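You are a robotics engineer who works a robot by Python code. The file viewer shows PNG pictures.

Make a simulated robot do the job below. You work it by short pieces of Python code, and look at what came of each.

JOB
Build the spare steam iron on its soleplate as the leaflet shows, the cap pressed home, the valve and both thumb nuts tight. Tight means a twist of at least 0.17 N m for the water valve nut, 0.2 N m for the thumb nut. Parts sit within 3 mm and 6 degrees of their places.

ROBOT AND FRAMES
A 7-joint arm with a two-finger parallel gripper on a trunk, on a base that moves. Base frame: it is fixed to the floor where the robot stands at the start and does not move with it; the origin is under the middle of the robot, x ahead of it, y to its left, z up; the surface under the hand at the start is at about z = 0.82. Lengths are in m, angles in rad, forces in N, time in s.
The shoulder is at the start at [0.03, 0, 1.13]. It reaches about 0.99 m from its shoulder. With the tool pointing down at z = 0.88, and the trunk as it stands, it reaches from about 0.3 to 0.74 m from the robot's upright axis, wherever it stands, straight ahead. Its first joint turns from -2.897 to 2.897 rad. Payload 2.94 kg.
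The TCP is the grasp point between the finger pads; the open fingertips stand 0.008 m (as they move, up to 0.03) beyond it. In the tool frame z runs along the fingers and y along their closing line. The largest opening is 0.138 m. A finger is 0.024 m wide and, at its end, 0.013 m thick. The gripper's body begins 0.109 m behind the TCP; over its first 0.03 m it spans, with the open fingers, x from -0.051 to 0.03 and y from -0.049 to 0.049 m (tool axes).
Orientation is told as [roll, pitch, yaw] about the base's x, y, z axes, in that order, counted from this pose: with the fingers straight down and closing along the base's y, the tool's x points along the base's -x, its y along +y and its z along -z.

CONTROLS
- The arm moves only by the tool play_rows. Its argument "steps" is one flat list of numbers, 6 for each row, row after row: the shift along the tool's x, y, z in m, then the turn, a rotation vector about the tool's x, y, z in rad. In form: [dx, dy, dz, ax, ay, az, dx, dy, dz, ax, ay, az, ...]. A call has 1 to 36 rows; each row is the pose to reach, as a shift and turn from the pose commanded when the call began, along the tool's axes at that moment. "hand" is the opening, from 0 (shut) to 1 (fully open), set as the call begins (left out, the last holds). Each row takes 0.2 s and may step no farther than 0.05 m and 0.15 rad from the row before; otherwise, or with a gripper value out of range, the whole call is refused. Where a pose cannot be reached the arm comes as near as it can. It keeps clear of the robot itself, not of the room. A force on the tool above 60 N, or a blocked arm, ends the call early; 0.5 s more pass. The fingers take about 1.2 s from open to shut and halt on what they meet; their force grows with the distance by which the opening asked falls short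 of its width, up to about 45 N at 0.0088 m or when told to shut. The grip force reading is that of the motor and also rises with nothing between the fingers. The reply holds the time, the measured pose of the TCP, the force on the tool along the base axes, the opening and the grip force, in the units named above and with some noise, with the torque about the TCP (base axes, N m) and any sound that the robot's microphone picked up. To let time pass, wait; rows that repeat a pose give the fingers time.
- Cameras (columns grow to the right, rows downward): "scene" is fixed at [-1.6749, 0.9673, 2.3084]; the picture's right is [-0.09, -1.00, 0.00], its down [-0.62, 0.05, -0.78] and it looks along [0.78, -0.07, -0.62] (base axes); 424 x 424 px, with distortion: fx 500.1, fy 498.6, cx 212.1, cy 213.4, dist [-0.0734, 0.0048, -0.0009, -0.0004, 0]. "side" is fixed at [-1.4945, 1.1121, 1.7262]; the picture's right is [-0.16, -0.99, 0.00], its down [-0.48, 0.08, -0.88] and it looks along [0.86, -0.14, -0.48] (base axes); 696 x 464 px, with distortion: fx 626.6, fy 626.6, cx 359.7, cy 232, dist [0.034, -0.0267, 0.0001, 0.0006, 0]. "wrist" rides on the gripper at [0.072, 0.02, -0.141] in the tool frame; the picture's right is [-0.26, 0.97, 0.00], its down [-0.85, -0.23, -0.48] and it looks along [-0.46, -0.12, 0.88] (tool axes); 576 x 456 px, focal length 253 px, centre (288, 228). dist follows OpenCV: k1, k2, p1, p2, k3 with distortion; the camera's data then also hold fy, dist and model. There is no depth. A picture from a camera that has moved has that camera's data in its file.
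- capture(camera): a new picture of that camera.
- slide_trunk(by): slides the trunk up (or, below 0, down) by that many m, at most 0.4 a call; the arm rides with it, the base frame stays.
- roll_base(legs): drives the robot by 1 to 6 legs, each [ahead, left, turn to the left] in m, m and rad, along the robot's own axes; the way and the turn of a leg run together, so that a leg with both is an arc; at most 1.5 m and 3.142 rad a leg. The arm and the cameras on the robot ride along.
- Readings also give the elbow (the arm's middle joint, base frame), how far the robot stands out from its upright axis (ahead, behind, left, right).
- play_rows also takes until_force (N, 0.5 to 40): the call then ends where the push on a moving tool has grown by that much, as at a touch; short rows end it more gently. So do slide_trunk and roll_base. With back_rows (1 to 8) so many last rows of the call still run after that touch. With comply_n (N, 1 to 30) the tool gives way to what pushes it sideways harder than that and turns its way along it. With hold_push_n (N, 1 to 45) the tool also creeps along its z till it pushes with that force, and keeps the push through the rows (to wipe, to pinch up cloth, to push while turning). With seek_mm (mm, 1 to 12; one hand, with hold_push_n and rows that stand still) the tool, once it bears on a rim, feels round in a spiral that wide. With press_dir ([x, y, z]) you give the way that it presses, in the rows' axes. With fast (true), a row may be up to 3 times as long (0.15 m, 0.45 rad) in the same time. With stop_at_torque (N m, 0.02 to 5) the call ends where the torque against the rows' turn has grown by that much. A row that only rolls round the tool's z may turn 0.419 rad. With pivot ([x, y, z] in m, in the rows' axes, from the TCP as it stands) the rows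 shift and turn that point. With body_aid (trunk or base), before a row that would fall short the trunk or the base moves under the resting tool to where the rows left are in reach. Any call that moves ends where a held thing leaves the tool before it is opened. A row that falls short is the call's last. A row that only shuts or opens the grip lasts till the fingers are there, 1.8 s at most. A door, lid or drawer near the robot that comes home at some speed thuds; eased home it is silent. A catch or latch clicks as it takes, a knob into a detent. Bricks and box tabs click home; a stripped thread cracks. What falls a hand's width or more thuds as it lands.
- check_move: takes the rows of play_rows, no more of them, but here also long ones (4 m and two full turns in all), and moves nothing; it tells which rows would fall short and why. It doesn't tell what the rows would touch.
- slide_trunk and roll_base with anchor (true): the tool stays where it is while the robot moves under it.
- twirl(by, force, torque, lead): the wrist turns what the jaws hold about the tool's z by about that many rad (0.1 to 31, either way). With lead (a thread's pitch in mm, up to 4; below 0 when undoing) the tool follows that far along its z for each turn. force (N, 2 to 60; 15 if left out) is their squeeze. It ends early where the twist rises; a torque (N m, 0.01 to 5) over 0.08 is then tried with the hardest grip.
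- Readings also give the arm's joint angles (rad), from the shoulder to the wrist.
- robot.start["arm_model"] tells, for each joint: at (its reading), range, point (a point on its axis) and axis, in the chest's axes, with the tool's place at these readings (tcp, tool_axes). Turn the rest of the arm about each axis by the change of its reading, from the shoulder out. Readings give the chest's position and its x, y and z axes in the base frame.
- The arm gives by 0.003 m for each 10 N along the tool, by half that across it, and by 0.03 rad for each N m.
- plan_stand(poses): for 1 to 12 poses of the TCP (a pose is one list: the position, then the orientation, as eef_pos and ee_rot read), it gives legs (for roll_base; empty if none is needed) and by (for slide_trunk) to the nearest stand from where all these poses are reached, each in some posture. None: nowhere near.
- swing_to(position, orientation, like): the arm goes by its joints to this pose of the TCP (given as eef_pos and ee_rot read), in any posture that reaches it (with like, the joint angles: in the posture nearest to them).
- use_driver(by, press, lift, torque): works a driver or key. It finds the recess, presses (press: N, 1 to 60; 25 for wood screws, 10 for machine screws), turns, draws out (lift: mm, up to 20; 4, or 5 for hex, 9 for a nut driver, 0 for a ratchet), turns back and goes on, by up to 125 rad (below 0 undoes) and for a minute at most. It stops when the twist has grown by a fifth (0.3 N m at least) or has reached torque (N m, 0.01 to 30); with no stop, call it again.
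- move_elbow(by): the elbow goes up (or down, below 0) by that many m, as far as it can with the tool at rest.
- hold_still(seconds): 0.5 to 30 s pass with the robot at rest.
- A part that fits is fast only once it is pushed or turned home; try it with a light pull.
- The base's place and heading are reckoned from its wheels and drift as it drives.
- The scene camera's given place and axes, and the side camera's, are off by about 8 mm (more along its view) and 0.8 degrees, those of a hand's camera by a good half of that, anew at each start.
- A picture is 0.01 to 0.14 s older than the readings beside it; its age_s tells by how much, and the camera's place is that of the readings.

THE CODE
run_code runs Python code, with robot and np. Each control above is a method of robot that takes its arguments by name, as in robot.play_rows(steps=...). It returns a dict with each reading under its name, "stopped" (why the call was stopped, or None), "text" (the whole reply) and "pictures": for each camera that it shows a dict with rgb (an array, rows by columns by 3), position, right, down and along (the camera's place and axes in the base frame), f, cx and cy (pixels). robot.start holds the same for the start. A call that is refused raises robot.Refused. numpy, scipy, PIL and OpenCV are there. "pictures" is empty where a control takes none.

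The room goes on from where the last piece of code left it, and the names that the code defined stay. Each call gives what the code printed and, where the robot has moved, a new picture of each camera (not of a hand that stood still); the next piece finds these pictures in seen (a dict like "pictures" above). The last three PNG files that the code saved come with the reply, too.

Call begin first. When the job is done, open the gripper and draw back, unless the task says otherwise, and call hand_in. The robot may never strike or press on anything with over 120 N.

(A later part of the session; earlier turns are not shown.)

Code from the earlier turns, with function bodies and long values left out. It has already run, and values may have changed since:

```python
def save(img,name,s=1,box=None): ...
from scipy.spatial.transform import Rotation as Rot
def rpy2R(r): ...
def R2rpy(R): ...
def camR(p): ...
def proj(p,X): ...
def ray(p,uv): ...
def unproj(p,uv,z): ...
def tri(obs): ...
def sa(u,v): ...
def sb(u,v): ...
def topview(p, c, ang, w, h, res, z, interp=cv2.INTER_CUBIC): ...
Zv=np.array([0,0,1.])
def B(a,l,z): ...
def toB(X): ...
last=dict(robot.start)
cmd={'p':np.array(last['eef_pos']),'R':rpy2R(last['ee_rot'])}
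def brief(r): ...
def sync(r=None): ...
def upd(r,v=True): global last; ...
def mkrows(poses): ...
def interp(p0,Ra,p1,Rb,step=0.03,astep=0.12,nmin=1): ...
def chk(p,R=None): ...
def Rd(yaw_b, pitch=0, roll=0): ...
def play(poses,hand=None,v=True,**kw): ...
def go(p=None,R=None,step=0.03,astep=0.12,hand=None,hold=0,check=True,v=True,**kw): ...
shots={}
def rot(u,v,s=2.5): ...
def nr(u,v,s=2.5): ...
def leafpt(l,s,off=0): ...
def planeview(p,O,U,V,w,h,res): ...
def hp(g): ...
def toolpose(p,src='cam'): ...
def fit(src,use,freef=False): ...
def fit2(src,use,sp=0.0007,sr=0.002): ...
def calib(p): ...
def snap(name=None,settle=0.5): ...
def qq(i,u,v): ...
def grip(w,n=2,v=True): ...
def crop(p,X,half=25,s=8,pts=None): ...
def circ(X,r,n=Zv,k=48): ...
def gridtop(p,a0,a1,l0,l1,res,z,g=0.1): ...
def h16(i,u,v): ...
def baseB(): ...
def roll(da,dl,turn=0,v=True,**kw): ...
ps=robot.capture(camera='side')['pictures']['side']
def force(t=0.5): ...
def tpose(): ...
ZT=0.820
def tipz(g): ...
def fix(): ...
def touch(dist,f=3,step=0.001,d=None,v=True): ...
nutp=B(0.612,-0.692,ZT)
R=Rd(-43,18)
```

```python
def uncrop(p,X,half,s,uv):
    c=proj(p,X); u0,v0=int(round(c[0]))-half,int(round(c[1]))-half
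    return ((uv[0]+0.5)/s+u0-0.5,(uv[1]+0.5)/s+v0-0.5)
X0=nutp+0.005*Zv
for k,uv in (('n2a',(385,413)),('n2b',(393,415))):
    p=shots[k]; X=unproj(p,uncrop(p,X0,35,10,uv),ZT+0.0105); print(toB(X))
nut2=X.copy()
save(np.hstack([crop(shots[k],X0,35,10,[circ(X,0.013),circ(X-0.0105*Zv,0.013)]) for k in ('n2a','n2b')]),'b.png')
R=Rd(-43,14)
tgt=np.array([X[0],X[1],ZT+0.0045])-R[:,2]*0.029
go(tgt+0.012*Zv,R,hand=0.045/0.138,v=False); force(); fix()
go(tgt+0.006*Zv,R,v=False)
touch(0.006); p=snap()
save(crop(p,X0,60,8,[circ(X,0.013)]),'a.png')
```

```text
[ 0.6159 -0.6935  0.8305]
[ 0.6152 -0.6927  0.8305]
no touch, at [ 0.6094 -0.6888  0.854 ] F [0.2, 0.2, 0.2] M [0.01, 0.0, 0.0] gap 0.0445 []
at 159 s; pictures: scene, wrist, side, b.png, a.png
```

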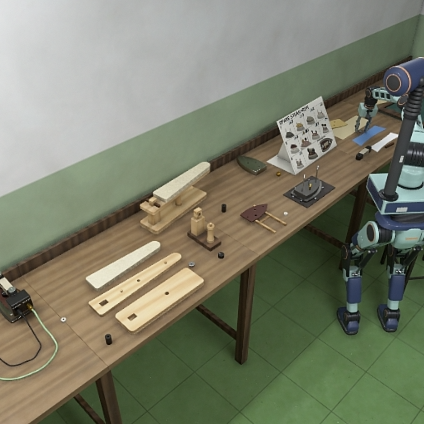

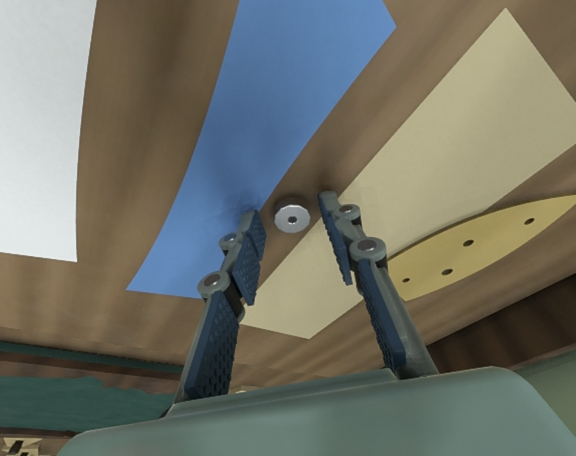

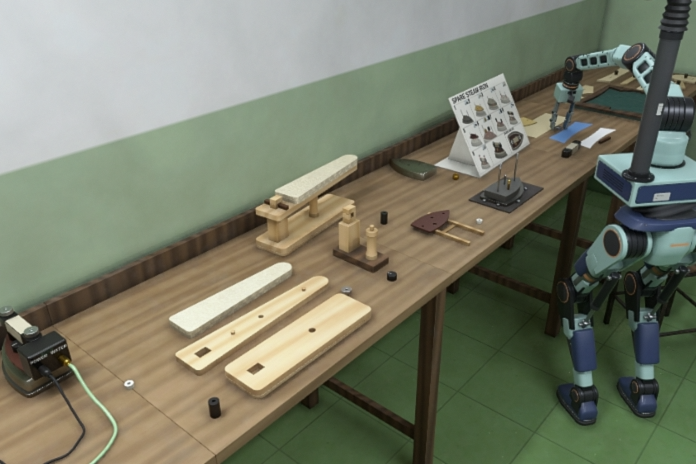

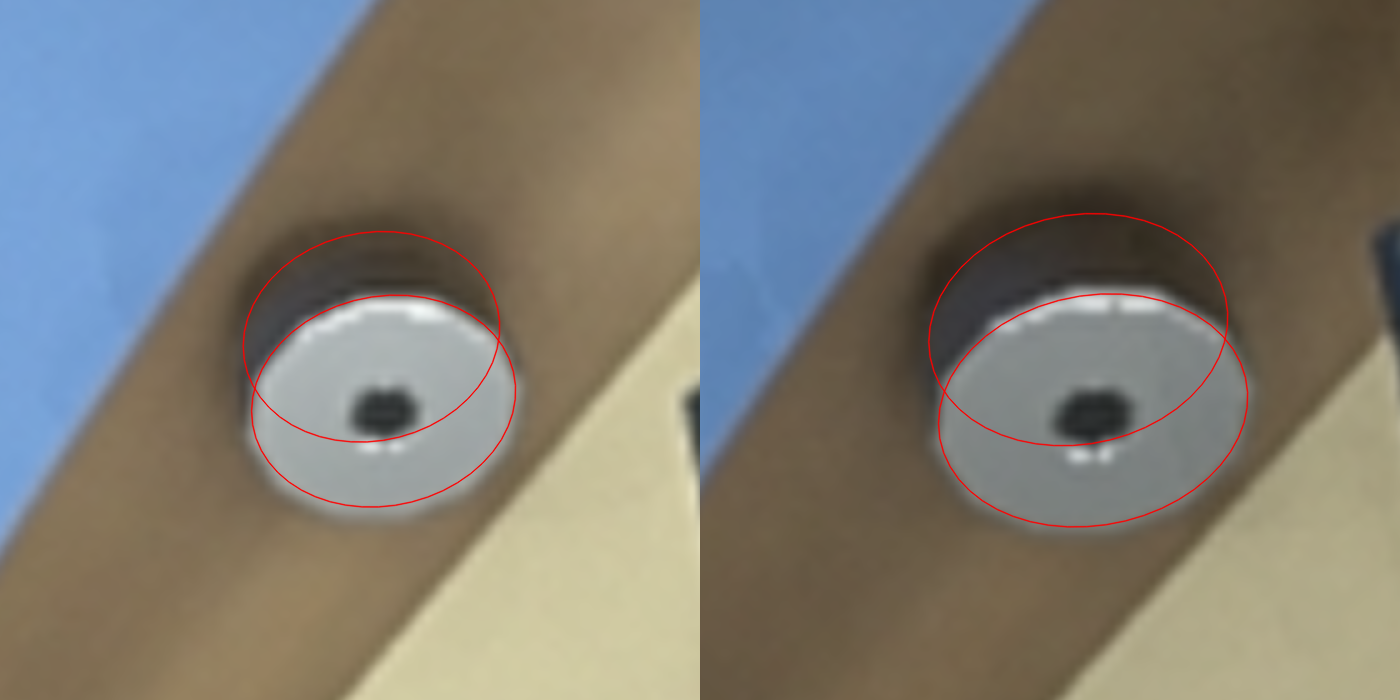

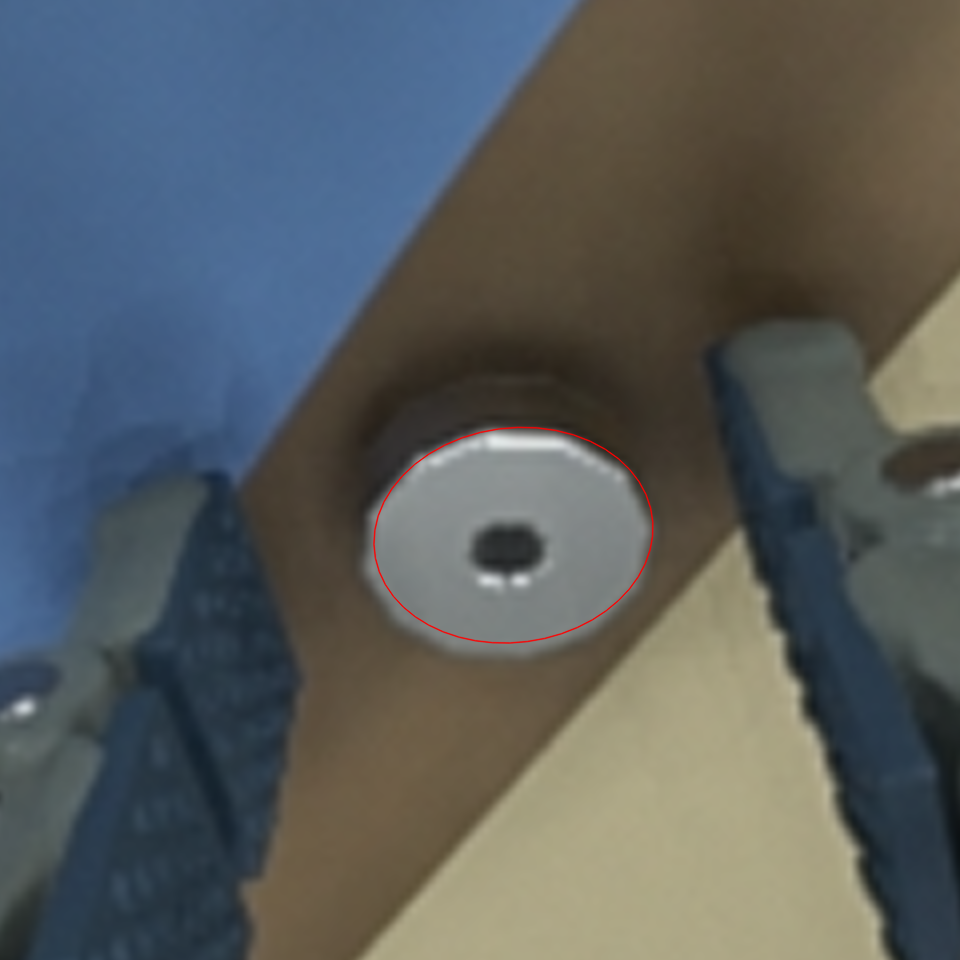

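```python
touch(0.007,step=0.0007)
go(cmd['p']+0.0012*Zv,v=False)
grip(0.020,n=3); zg=tpose()[0][2]; print(zg)
go(cmd['p']+0.04*Zv-0.02*B(0.73,-0.68,0),step=0.01); p=snap()
save(crop(p,p['tp']+p['tR'][:,2]*0.025,60,8),'a.png')
```

```text
TOUCH stopped in row 7: the force on the tool  at [ 0.6108 -0.6869  0.8505] F [0.6, 0.1, 0.3] M [0.03, -0.01, 0.0] gap 0.0445 []
t=162.3 B [ 0.6096 -0.6883  0.854 ] rpy [-0.006 -0.245 -0.047] F [0.0, 0.2, 0.0] M [0.0, 0.02, 0.04] gap 0.0266 gf 25.7 stop: None
   > mean force: [-0.06, 0.13, -0.04]
   > joints allow a turn about the tool's z of: [2.967, -3.316]
0.8522512753643481
t=163.8 B [ 0.593  -0.6765  0.8916] rpy [-0.006 -0.245 -0.047] F [-0.4, -0.3, -0.4] M [0.01, 0.05, 0.02] gap 0.0266 gf 26.2 stop: None
   > joints allow a turn about the tool's z of: [3.142, -3.491]
at 164 s; pictures: scene, wrist, side, a.png
```

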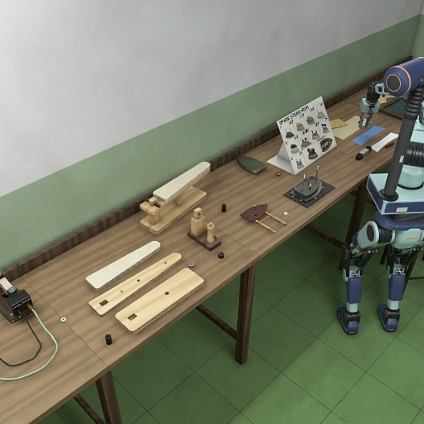

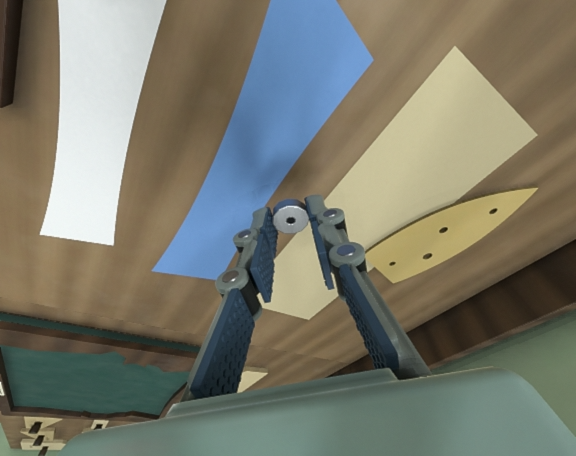

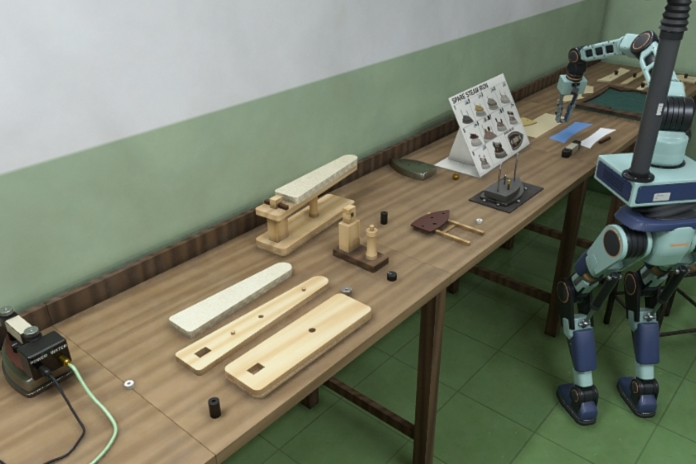

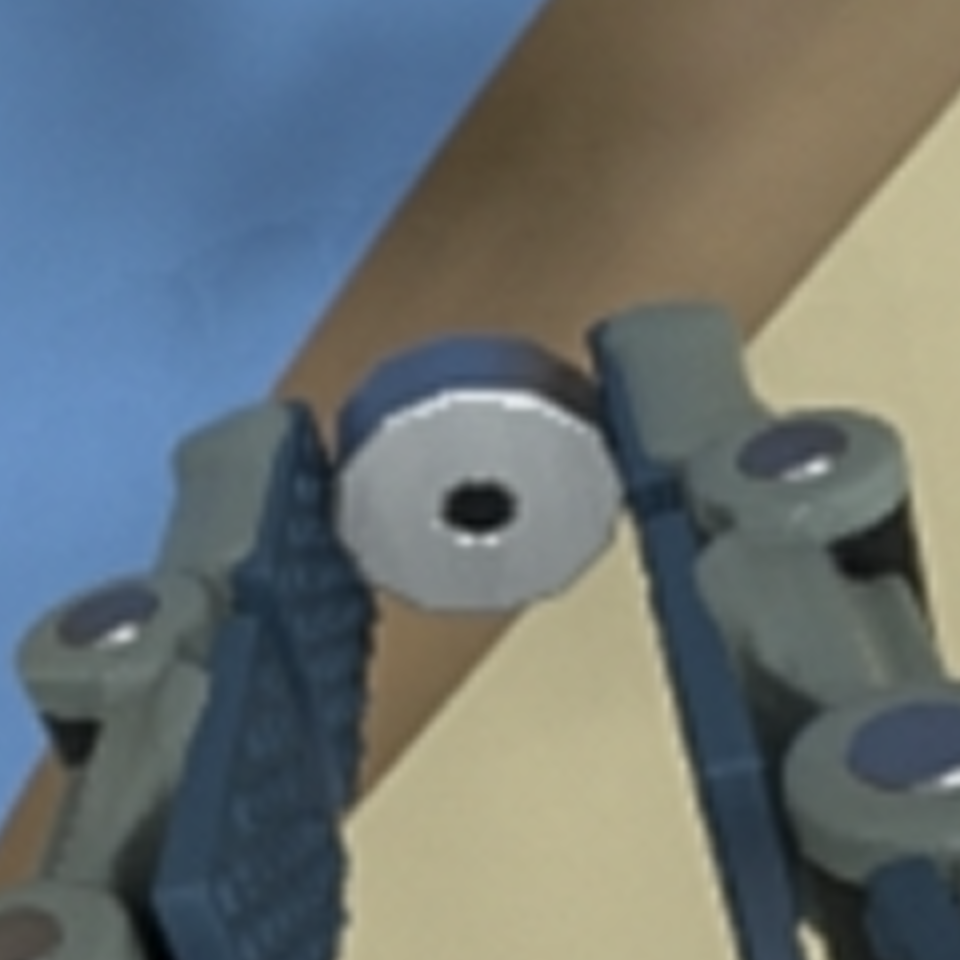

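```python
go(B(0.50,-0.55,0.93),v=False)
go(B(0.48,-0.22,0.93),Rd(-10,14),v=False)
go(B(0.48,-0.22,0.860),v=False)
touch(0.012,step=0.0007)
grip(0.04,v=False)
go(cmd['p']+0.07*Zv,step=0.015,v=False); snap('nut2_put')
u=B(np.cos(np.radians(-28)),np.sin(np.radians(-28)),0)
tipT=B(0.835,-0.685,ZT+0.003)
for t in (40,45,50,55):
    R=Rd(-28,t); print(t,chk(tipT-R[:,2]*0.029,R)[:250])
    R=R@Rot.from_euler('z',np.pi*0.999).as_matrix(); print('  flipped',chk(tipT-R[:,2]*0.029,R)[:250])
```

```text
TOUCH stopped in row 15: the force on the tool at [ 0.4776 -0.2218  0.8513] F [-1.2, -0.1, -0.2] M [0.0, 0.02, -0.01] gap 0.0266 []
40 would fall short: row 1 (row 1: the arm is stretched; short by 0.025 m and 0.017 rad; no clear posture reaches the last pose from here; it does with the base 0.1 m ahead and 0.0 to the left; with body_aid the robot looks for a place from which the ro
  flipped would fall short: row 1 (row 1: joint 7 at its end (1 is at the shoulder); short by 0.02 m and 0.087 rad; no clear posture reaches the last pose from here; it does with the base 0.1 m ahead and 0.0 to the left; with body_aid the robot looks for a pla
45 would fall short: row 1 (row 1: the arm is stretched; short by 0.003 m and 0.0 rad; the last pose is in reach with the trunk moved by -0.05 m; with body_aid the robot looks for a place from which the rows are in reach)
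  flipped would fall short: row 1 (row 1: joint 7 at its end (1 is at the shoulder); short by 0.005 m and 0.017 rad; the last pose is in reach with the trunk moved by -0.05 m; with body_aid the robot looks for a place from which the rows are in reach)
50 every row is in reach
  flipped every row is in reach
55 every row is in reach
  flipped every row is in reach
at 176 s; pictures: scene, wrist, side
```

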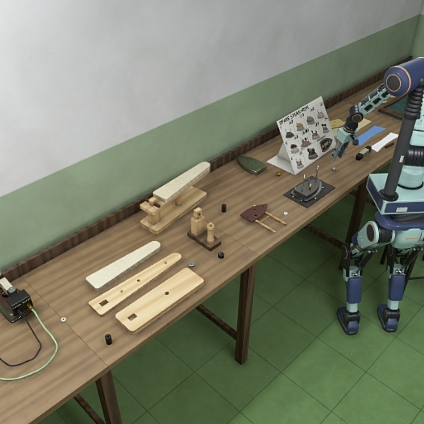

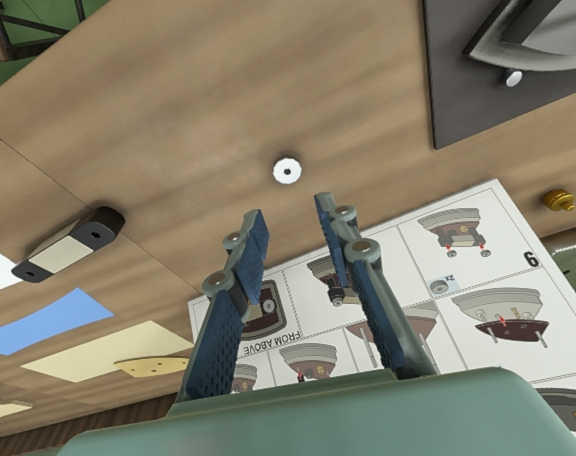

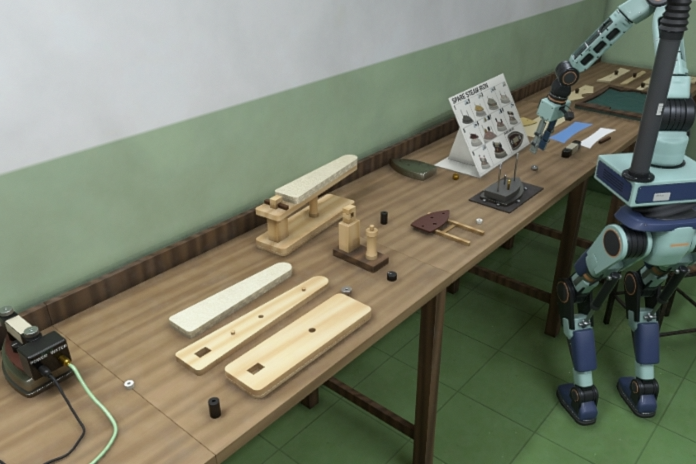

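```python
def edgepose(a,l,z,yaw,tilt,e=np.array([0.010,0,0.0293])):
    R=Rd(yaw,tilt); return B(a,l,z)-R@e,R
go(B(0.48,-0.40,0.98),Rd(-25,20),hand=0.05/0.138,v=False)
go(*edgepose(0.70,-0.64,ZT+0.12,-25,40),v=False); snap('gk2')
hh=np.array([np.cos(np.radians(-25)),np.sin(np.radians(-25))]); st=np.array([0.784,-0.661])+hh*0.062; print(st)
go(*edgepose(*st,ZT+0.04,-25,50),step=0.015); snap('gk3')
save(np.hstack([shots['gk2']['rgb'],shots['gk3']['rgb']]),'a.png',1.6)
save(np.hstack([gridtop(shots[k],0.65,0.92,-0.8,-0.5,0.0004,0.823,0.05) for k in ('gk2','gk3')]),'b.png')
ps=robot.capture(camera='side')['pictures']['side']
save(ps['rgb'],'c.png',6,(480,50,660,180))
```

```text
[ 0.8402 -0.6872]
t=183.6 B [ 0.8242 -0.6787  0.8938] rpy [-0.003 -0.869  0.271] F [-0.6, 0.3, 0.5] M [0.01, 0.0, 0.0] gap 0.0501 gf 0.3 stop: None
   > joints allow a turn about the tool's z of: [3.316, -2.967]
at 184 s; pictures: scene, wrist, side, a.png, b.png, c.png
```

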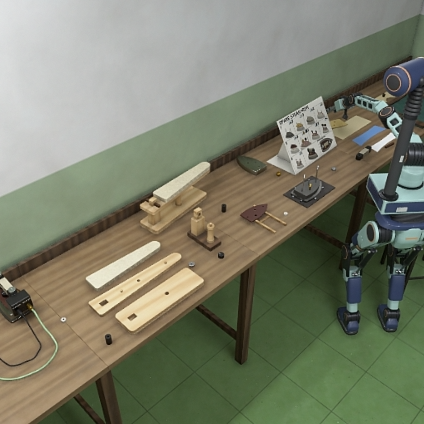

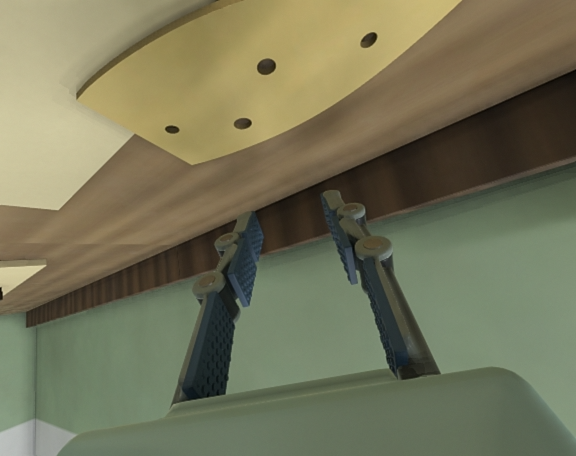

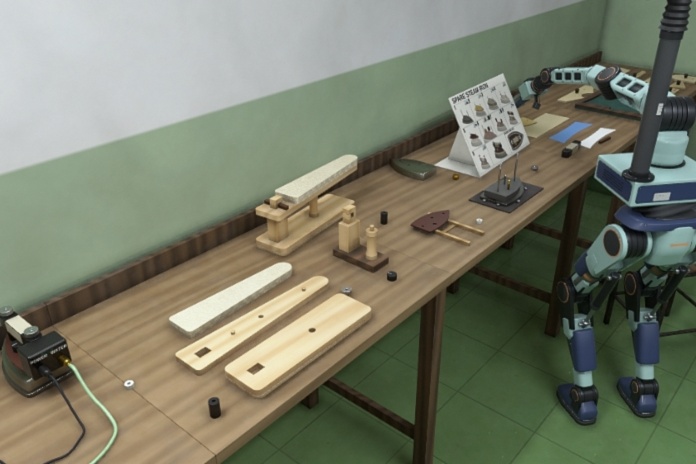

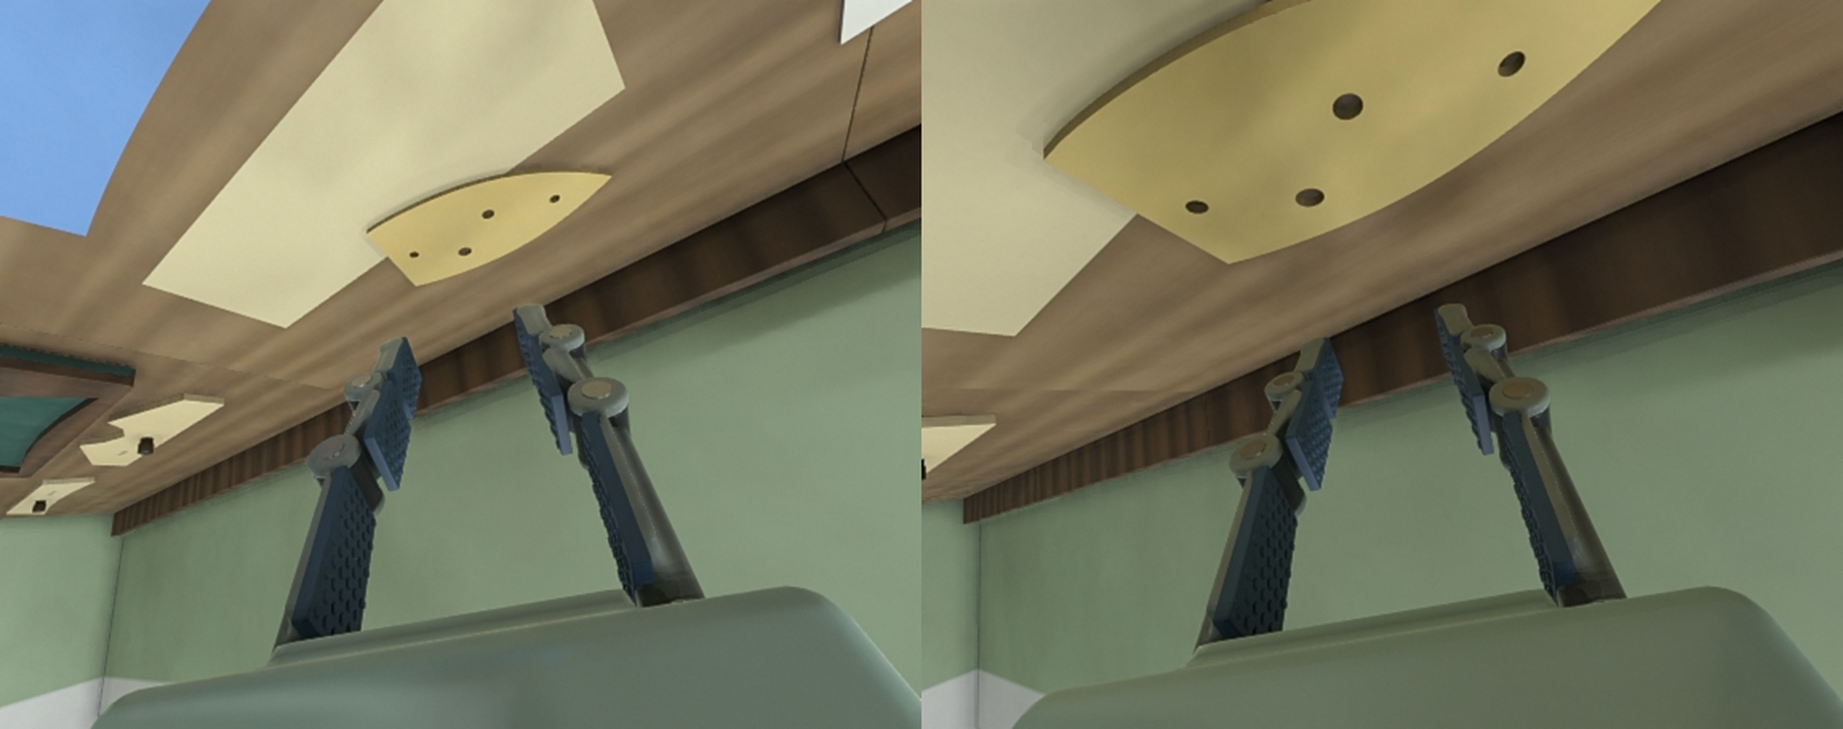

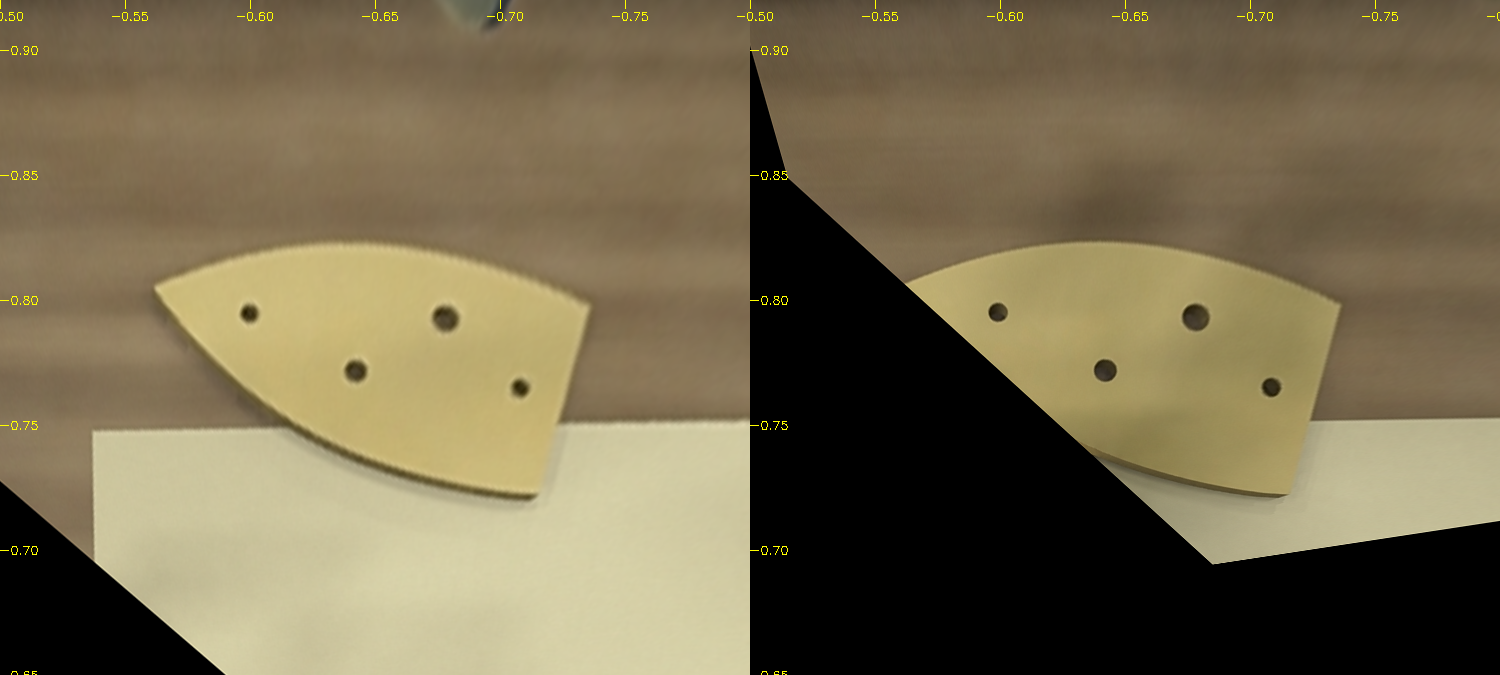

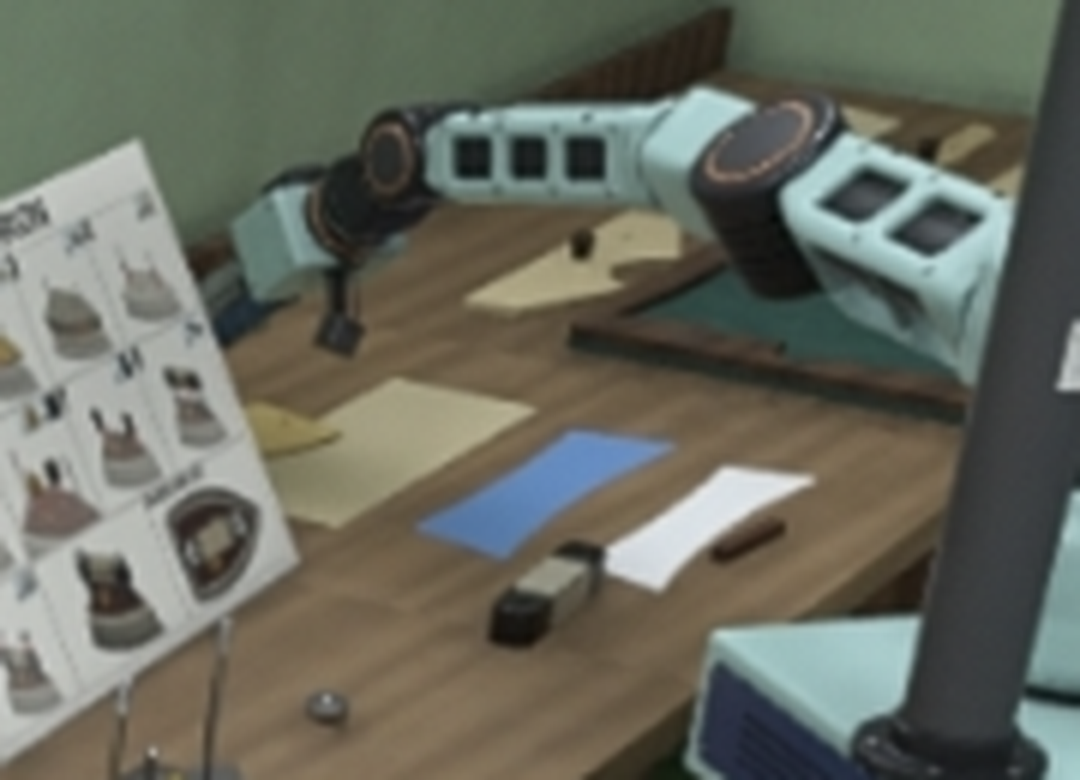

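```python
print(toB(last['elbow']))
force(); fix()
go(*edgepose(*st,ZT+0.008,-25,49),step=0.008,v=False)
touch(0.014,step=0.0008)
p=snap('gk4'); print('edge',toB(p['tp']+p['tR']@np.array([0.010,0,0.0293])),toB(last['elbow']))
go(cmd['p']+0.0003*Zv,v=False)
dd=B(np.cos(np.radians(-22)),np.sin(np.radians(-22)),0)
r=go(cmd['p']-0.045*dd,step=0.003); p=snap('gk5'); print('edge',toB(p['tp']+p['tR']@np.array([0.010,0,0.0293])),last['mean force'])
save(np.hstack([shots['gk4']['rgb'],shots['gk5']['rgb']]),'a.png',1.6)
```

```text
[ 0.3324 -0.4206  1.1279]
Traceback (most recent call last):
  File "code29", line 4, in <module>
    go(*edgepose(*st,ZT+0.008,-25,49),step=0.008,v=False)
    ~~^^^^^^^^^^^^^^^^^^^^^^^^^^^^^^^^^^^^^^^^^^^^^^^^^^^
  File "code5", line 23, in go
    if 'every row is in reach' not in t: raise RuntimeError(t)
                                         ^^^^^^^^^^^^^^^^^^^^^
RuntimeError: would fall short: row 1 (row 1: the arm is stretched; short by 0.009 m and 0.0 rad; the last pose is in reach with the trunk moved by -0.05 m; with body_aid the robot looks for a place from which the rows are in reach)
at 185 s; pictures: scene, wrist, side
```

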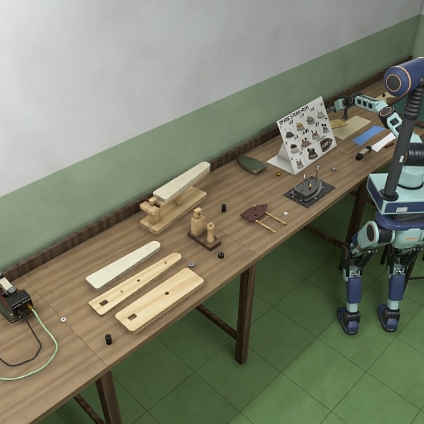

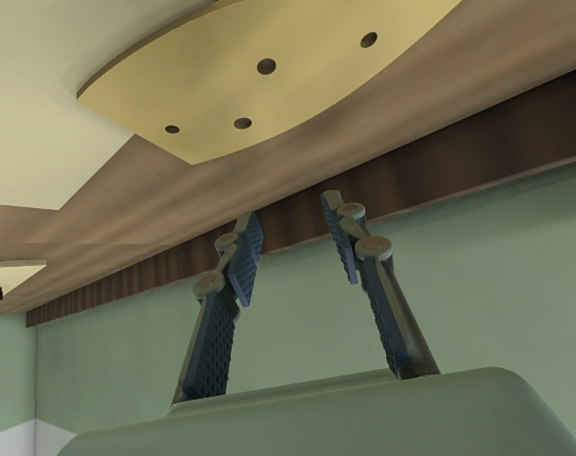

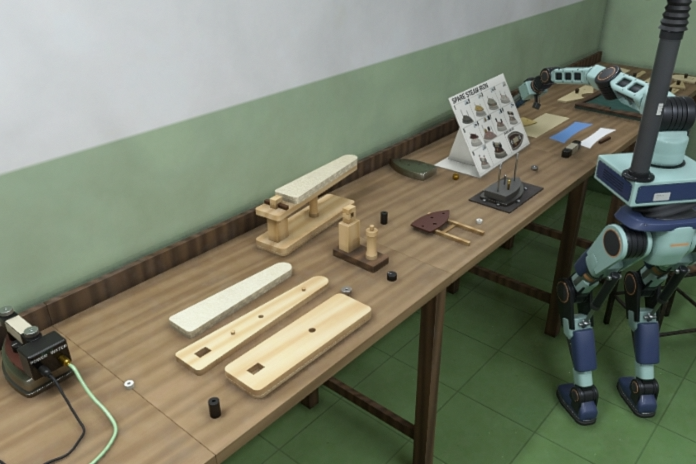

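```python
st=np.array([0.784,-0.661])+hh*0.054
go(*edgepose(*st,ZT+0.04,-25,50),v=False)
r=upd(robot.slide_trunk(by=-0.05,anchor=True)); force(); fix(); print(toB(cmd['p']),last['chest position'])
go(*edgepose(*st,ZT+0.008,-25,50),step=0.008,v=False)
touch(0.014,step=0.0008)
p=snap('gk4'); print('edge',toB(p['tp']+p['tR']@np.array([0.010,0,0.0293])),toB(last['elbow']))
go(cmd['p']+0.0003*Zv,v=False)
dd=B(np.cos(np.radians(-22)),np.sin(np.radians(-22)),0)
r=go(cmd['p']-0.04*dd,step=0.003); p=snap('gk5'); print('edge',toB(p['tp']+p['tR']@np.array([0.010,0,0.0293])),last['mean force'])
save(np.hstack([shots['gk4']['rgb'],shots['gk5']['rgb']]),'a.png',1.6)
```

```text
t=186.7 B [ 0.8188 -0.6776  0.8859] rpy [-0.005 -0.872  0.264] F [0.5, -0.2, -0.3] M [0.02, 0.0, 0.04] gap 0.0499 gf 0.2 stop: None
[ 0.819  -0.6786  0.8854] [0.1335, -0.0979, 1.0815]
TOUCH stopped in row 13: the force on the tool at [ 0.8194 -0.6768  0.8472] F [-1.2, 0.3, 3.4] M [-0.04, -0.03, 0.02] gap 0.0499 []
edge [ 0.834  -0.6836  0.8207] [ 0.3239 -0.4313  1.0938]
t=195.7 B [ 0.7807 -0.6627  0.8484] rpy [ 0.008 -0.876  0.252] F [0.6, -0.3, 0.9] M [0.04, 0.02, -0.04] gap 0.0499 gf 0.1 stop: None
   > joints allow a turn about the tool's z of: [4.189, -3.491]
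edge [ 0.7962 -0.6686  0.8228] [0.28, 0.2, 1.55]
at 196 s; pictures: scene, wrist, side, a.png
```

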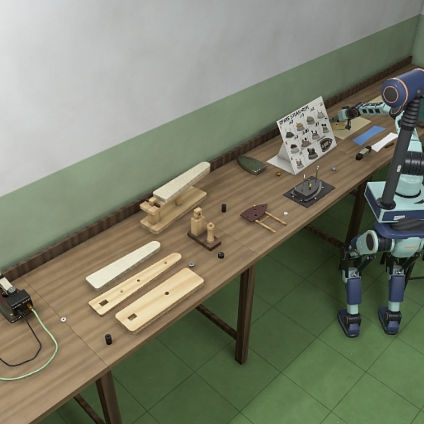

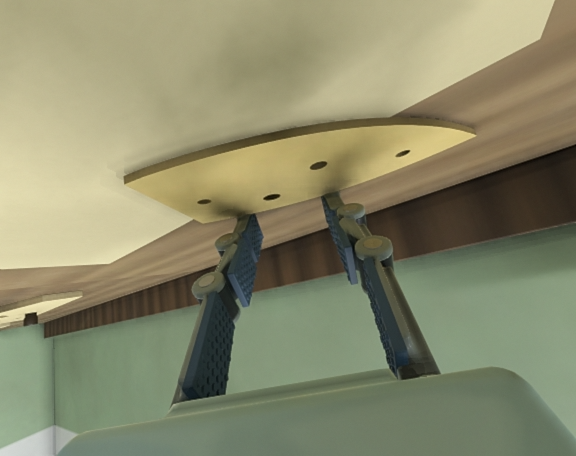

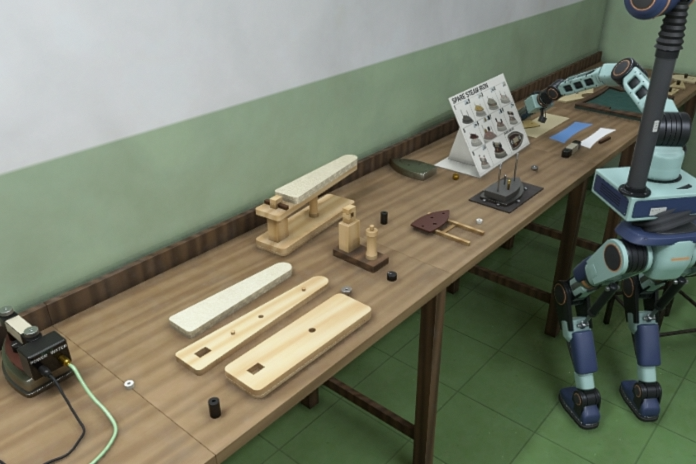

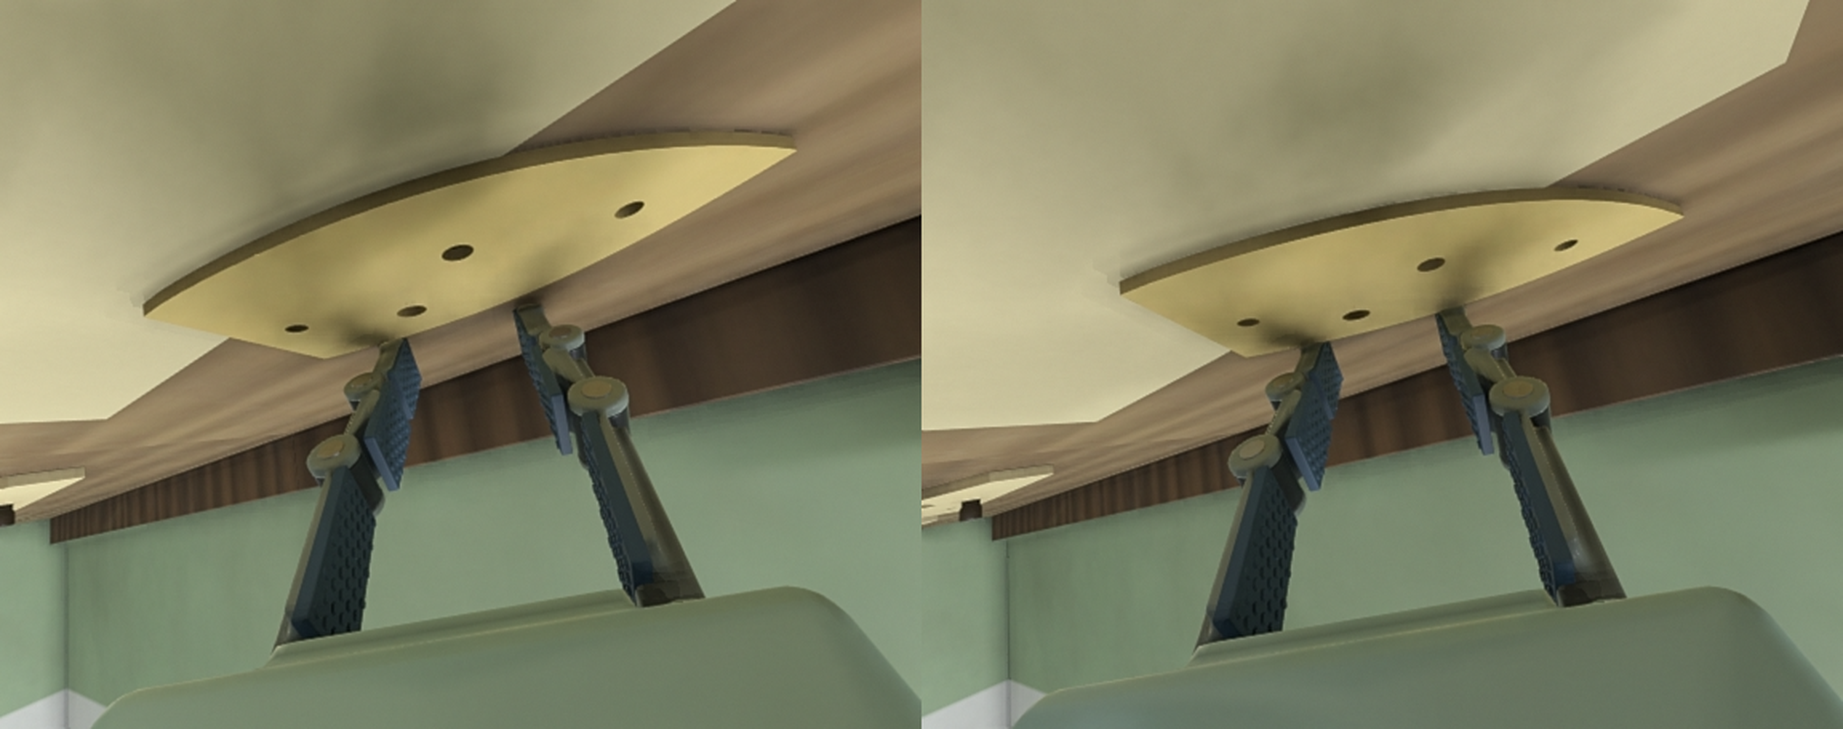

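```python
E=np.array([0.010,0,0.0293])
def edge(): 
    tp,tR=tpose(); return toB(tp+tR@E)
go(cmd['p']-0.045*dd,step=0.003,v=False); print(force(),edge()); snap('gk6')
def restage(tilt,dist):
    force(); fix(); e=edge(); e2=e[:2]+hh*0.006
    go(cmd['p']+0.006*dd+0.008*Zv,v=False)
    go(*edgepose(*e2,ZT+0.006,-25,tilt),astep=0.06,v=False)
    touch(0.012,step=0.0008); go(cmd['p']+0.0003*Zv,v=False)
    go(cmd['p']-dist*dd,step=0.003,v=False); print(force(),edge())
restage(30,0.06); snap('gk7')
save(np.hstack([shots['gk6']['rgb'],shots['gk7']['rgb']]),'a.png',1.6)
save(gridtop(shots['gk7'],0.5,0.85,-0.8,-0.4,0.0005,0.823,0.05),'b.png')
```

```text
[-0.07  0.17  0.79] [ 0.7547 -0.6515  0.8222]
TOUCH stopped in row 10: the force on the tool at [ 0.7546 -0.6509  0.851 ] F [1.0, -0.6, 1.5] M [0.05, 0.03, 0.02] gap 0.0499 []
[1.18 0.8  2.71] [ 0.7045 -0.6323  0.8205]
at 212 s; pictures: scene, wrist, side, a.png, b.png
```

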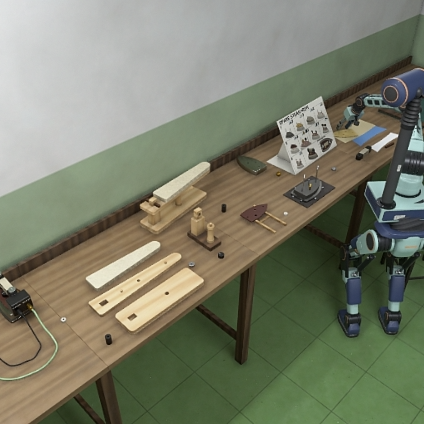

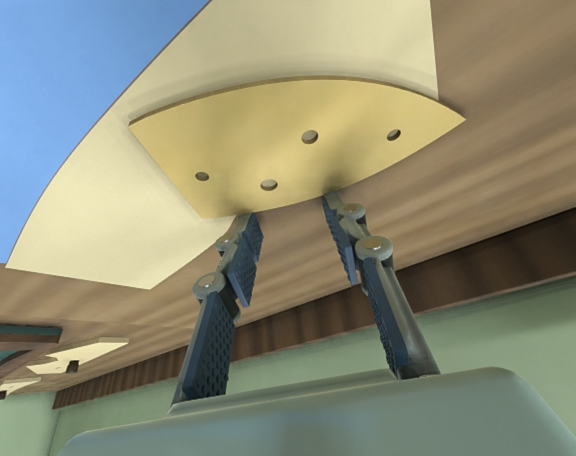

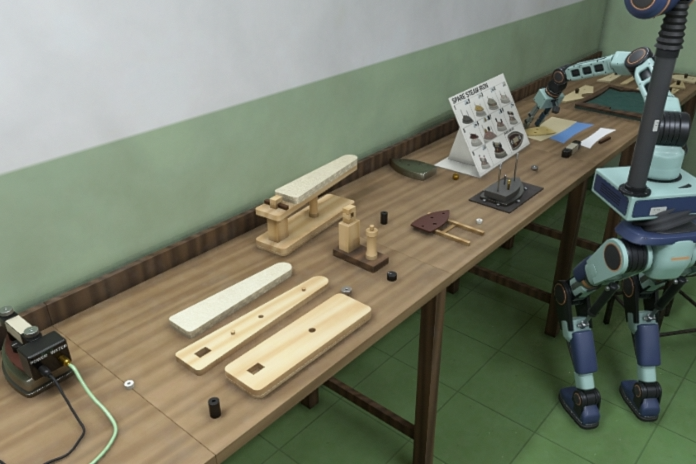

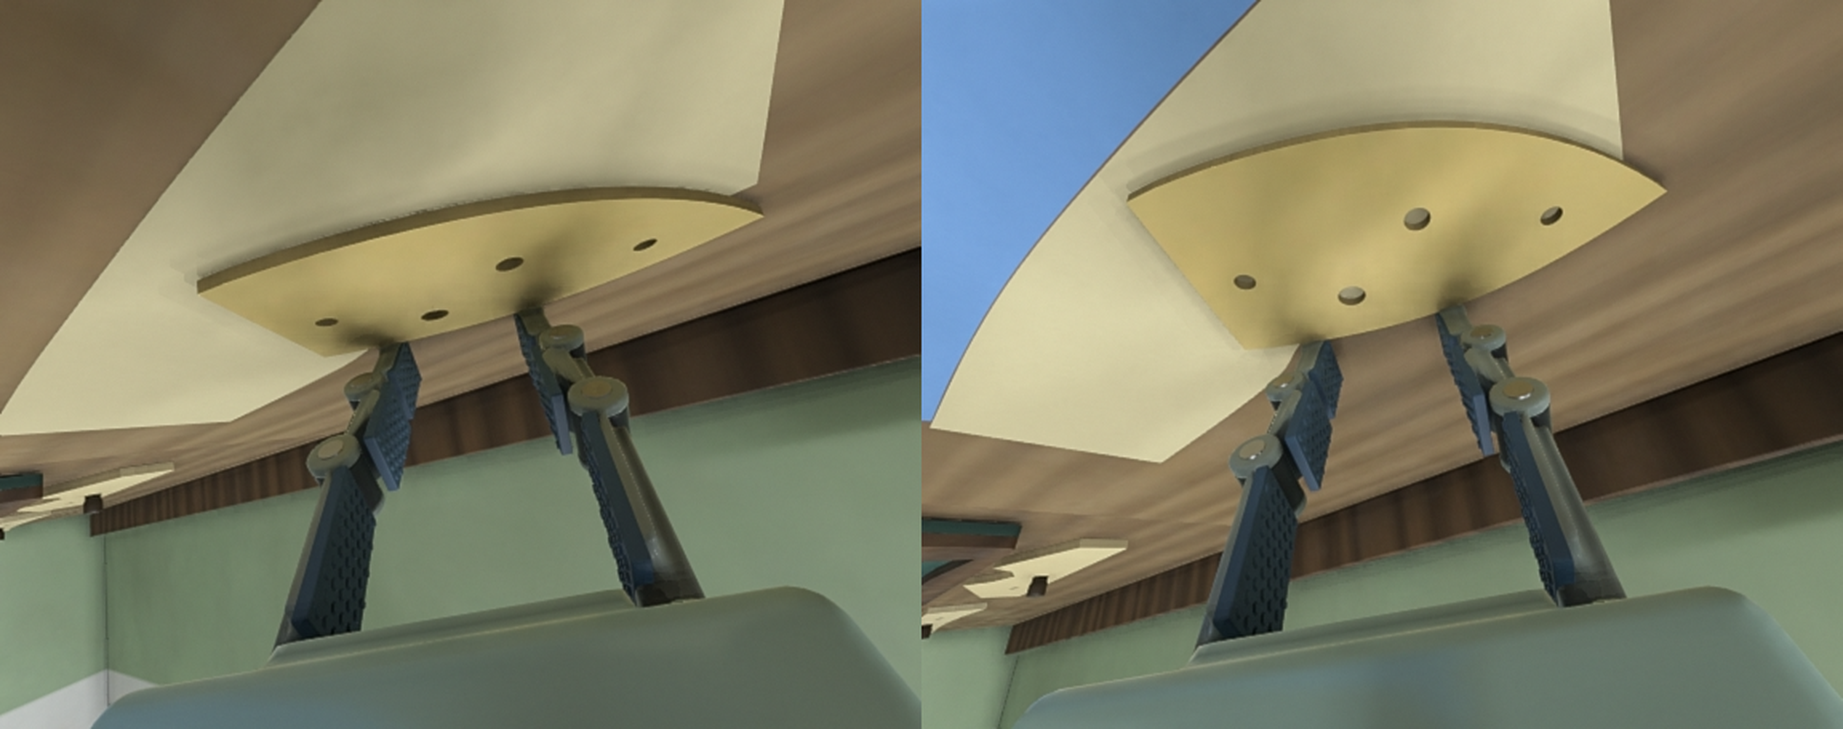

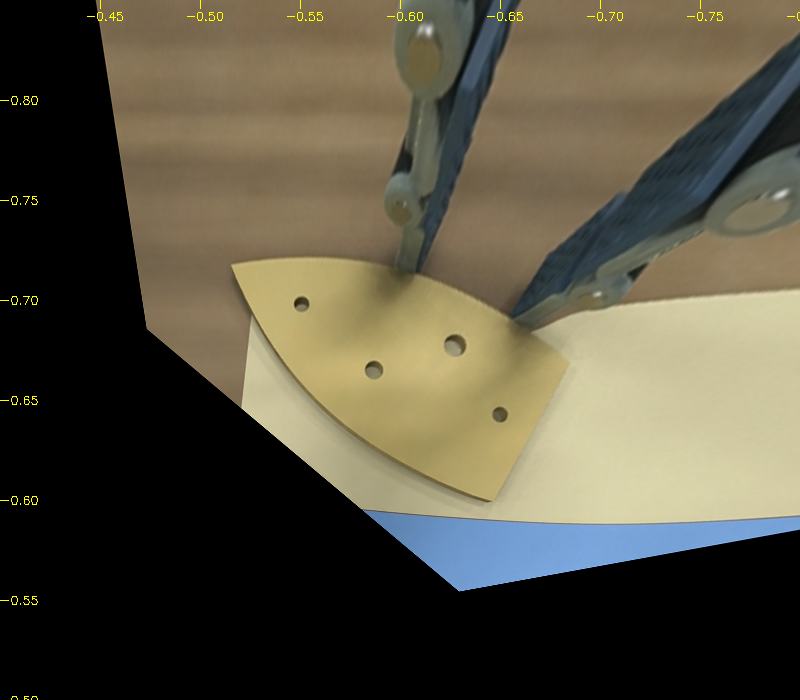

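```python
go(cmd['p']+0.02*Zv+0.002*dd,step=0.005,v=False)
go(B(0.55,-0.55,1.0),Rd(-35,15),v=False); snap('gk8')
save(np.vstack([gridtop(shots[k],0.4,0.86,-0.95,-0.42,0.0007,0.821,0.05) for k in ('gk0','gk8')]),'a.png',1.2)
save(np.hstack([gridtop(shots[k],0.5,0.86,-0.9,-0.45,0.0007,0.821,0.05) for k in ('gk5','gk6')]),'b.png')
```

```text
at 216 s; pictures: scene, wrist, side, a.png, b.png
```

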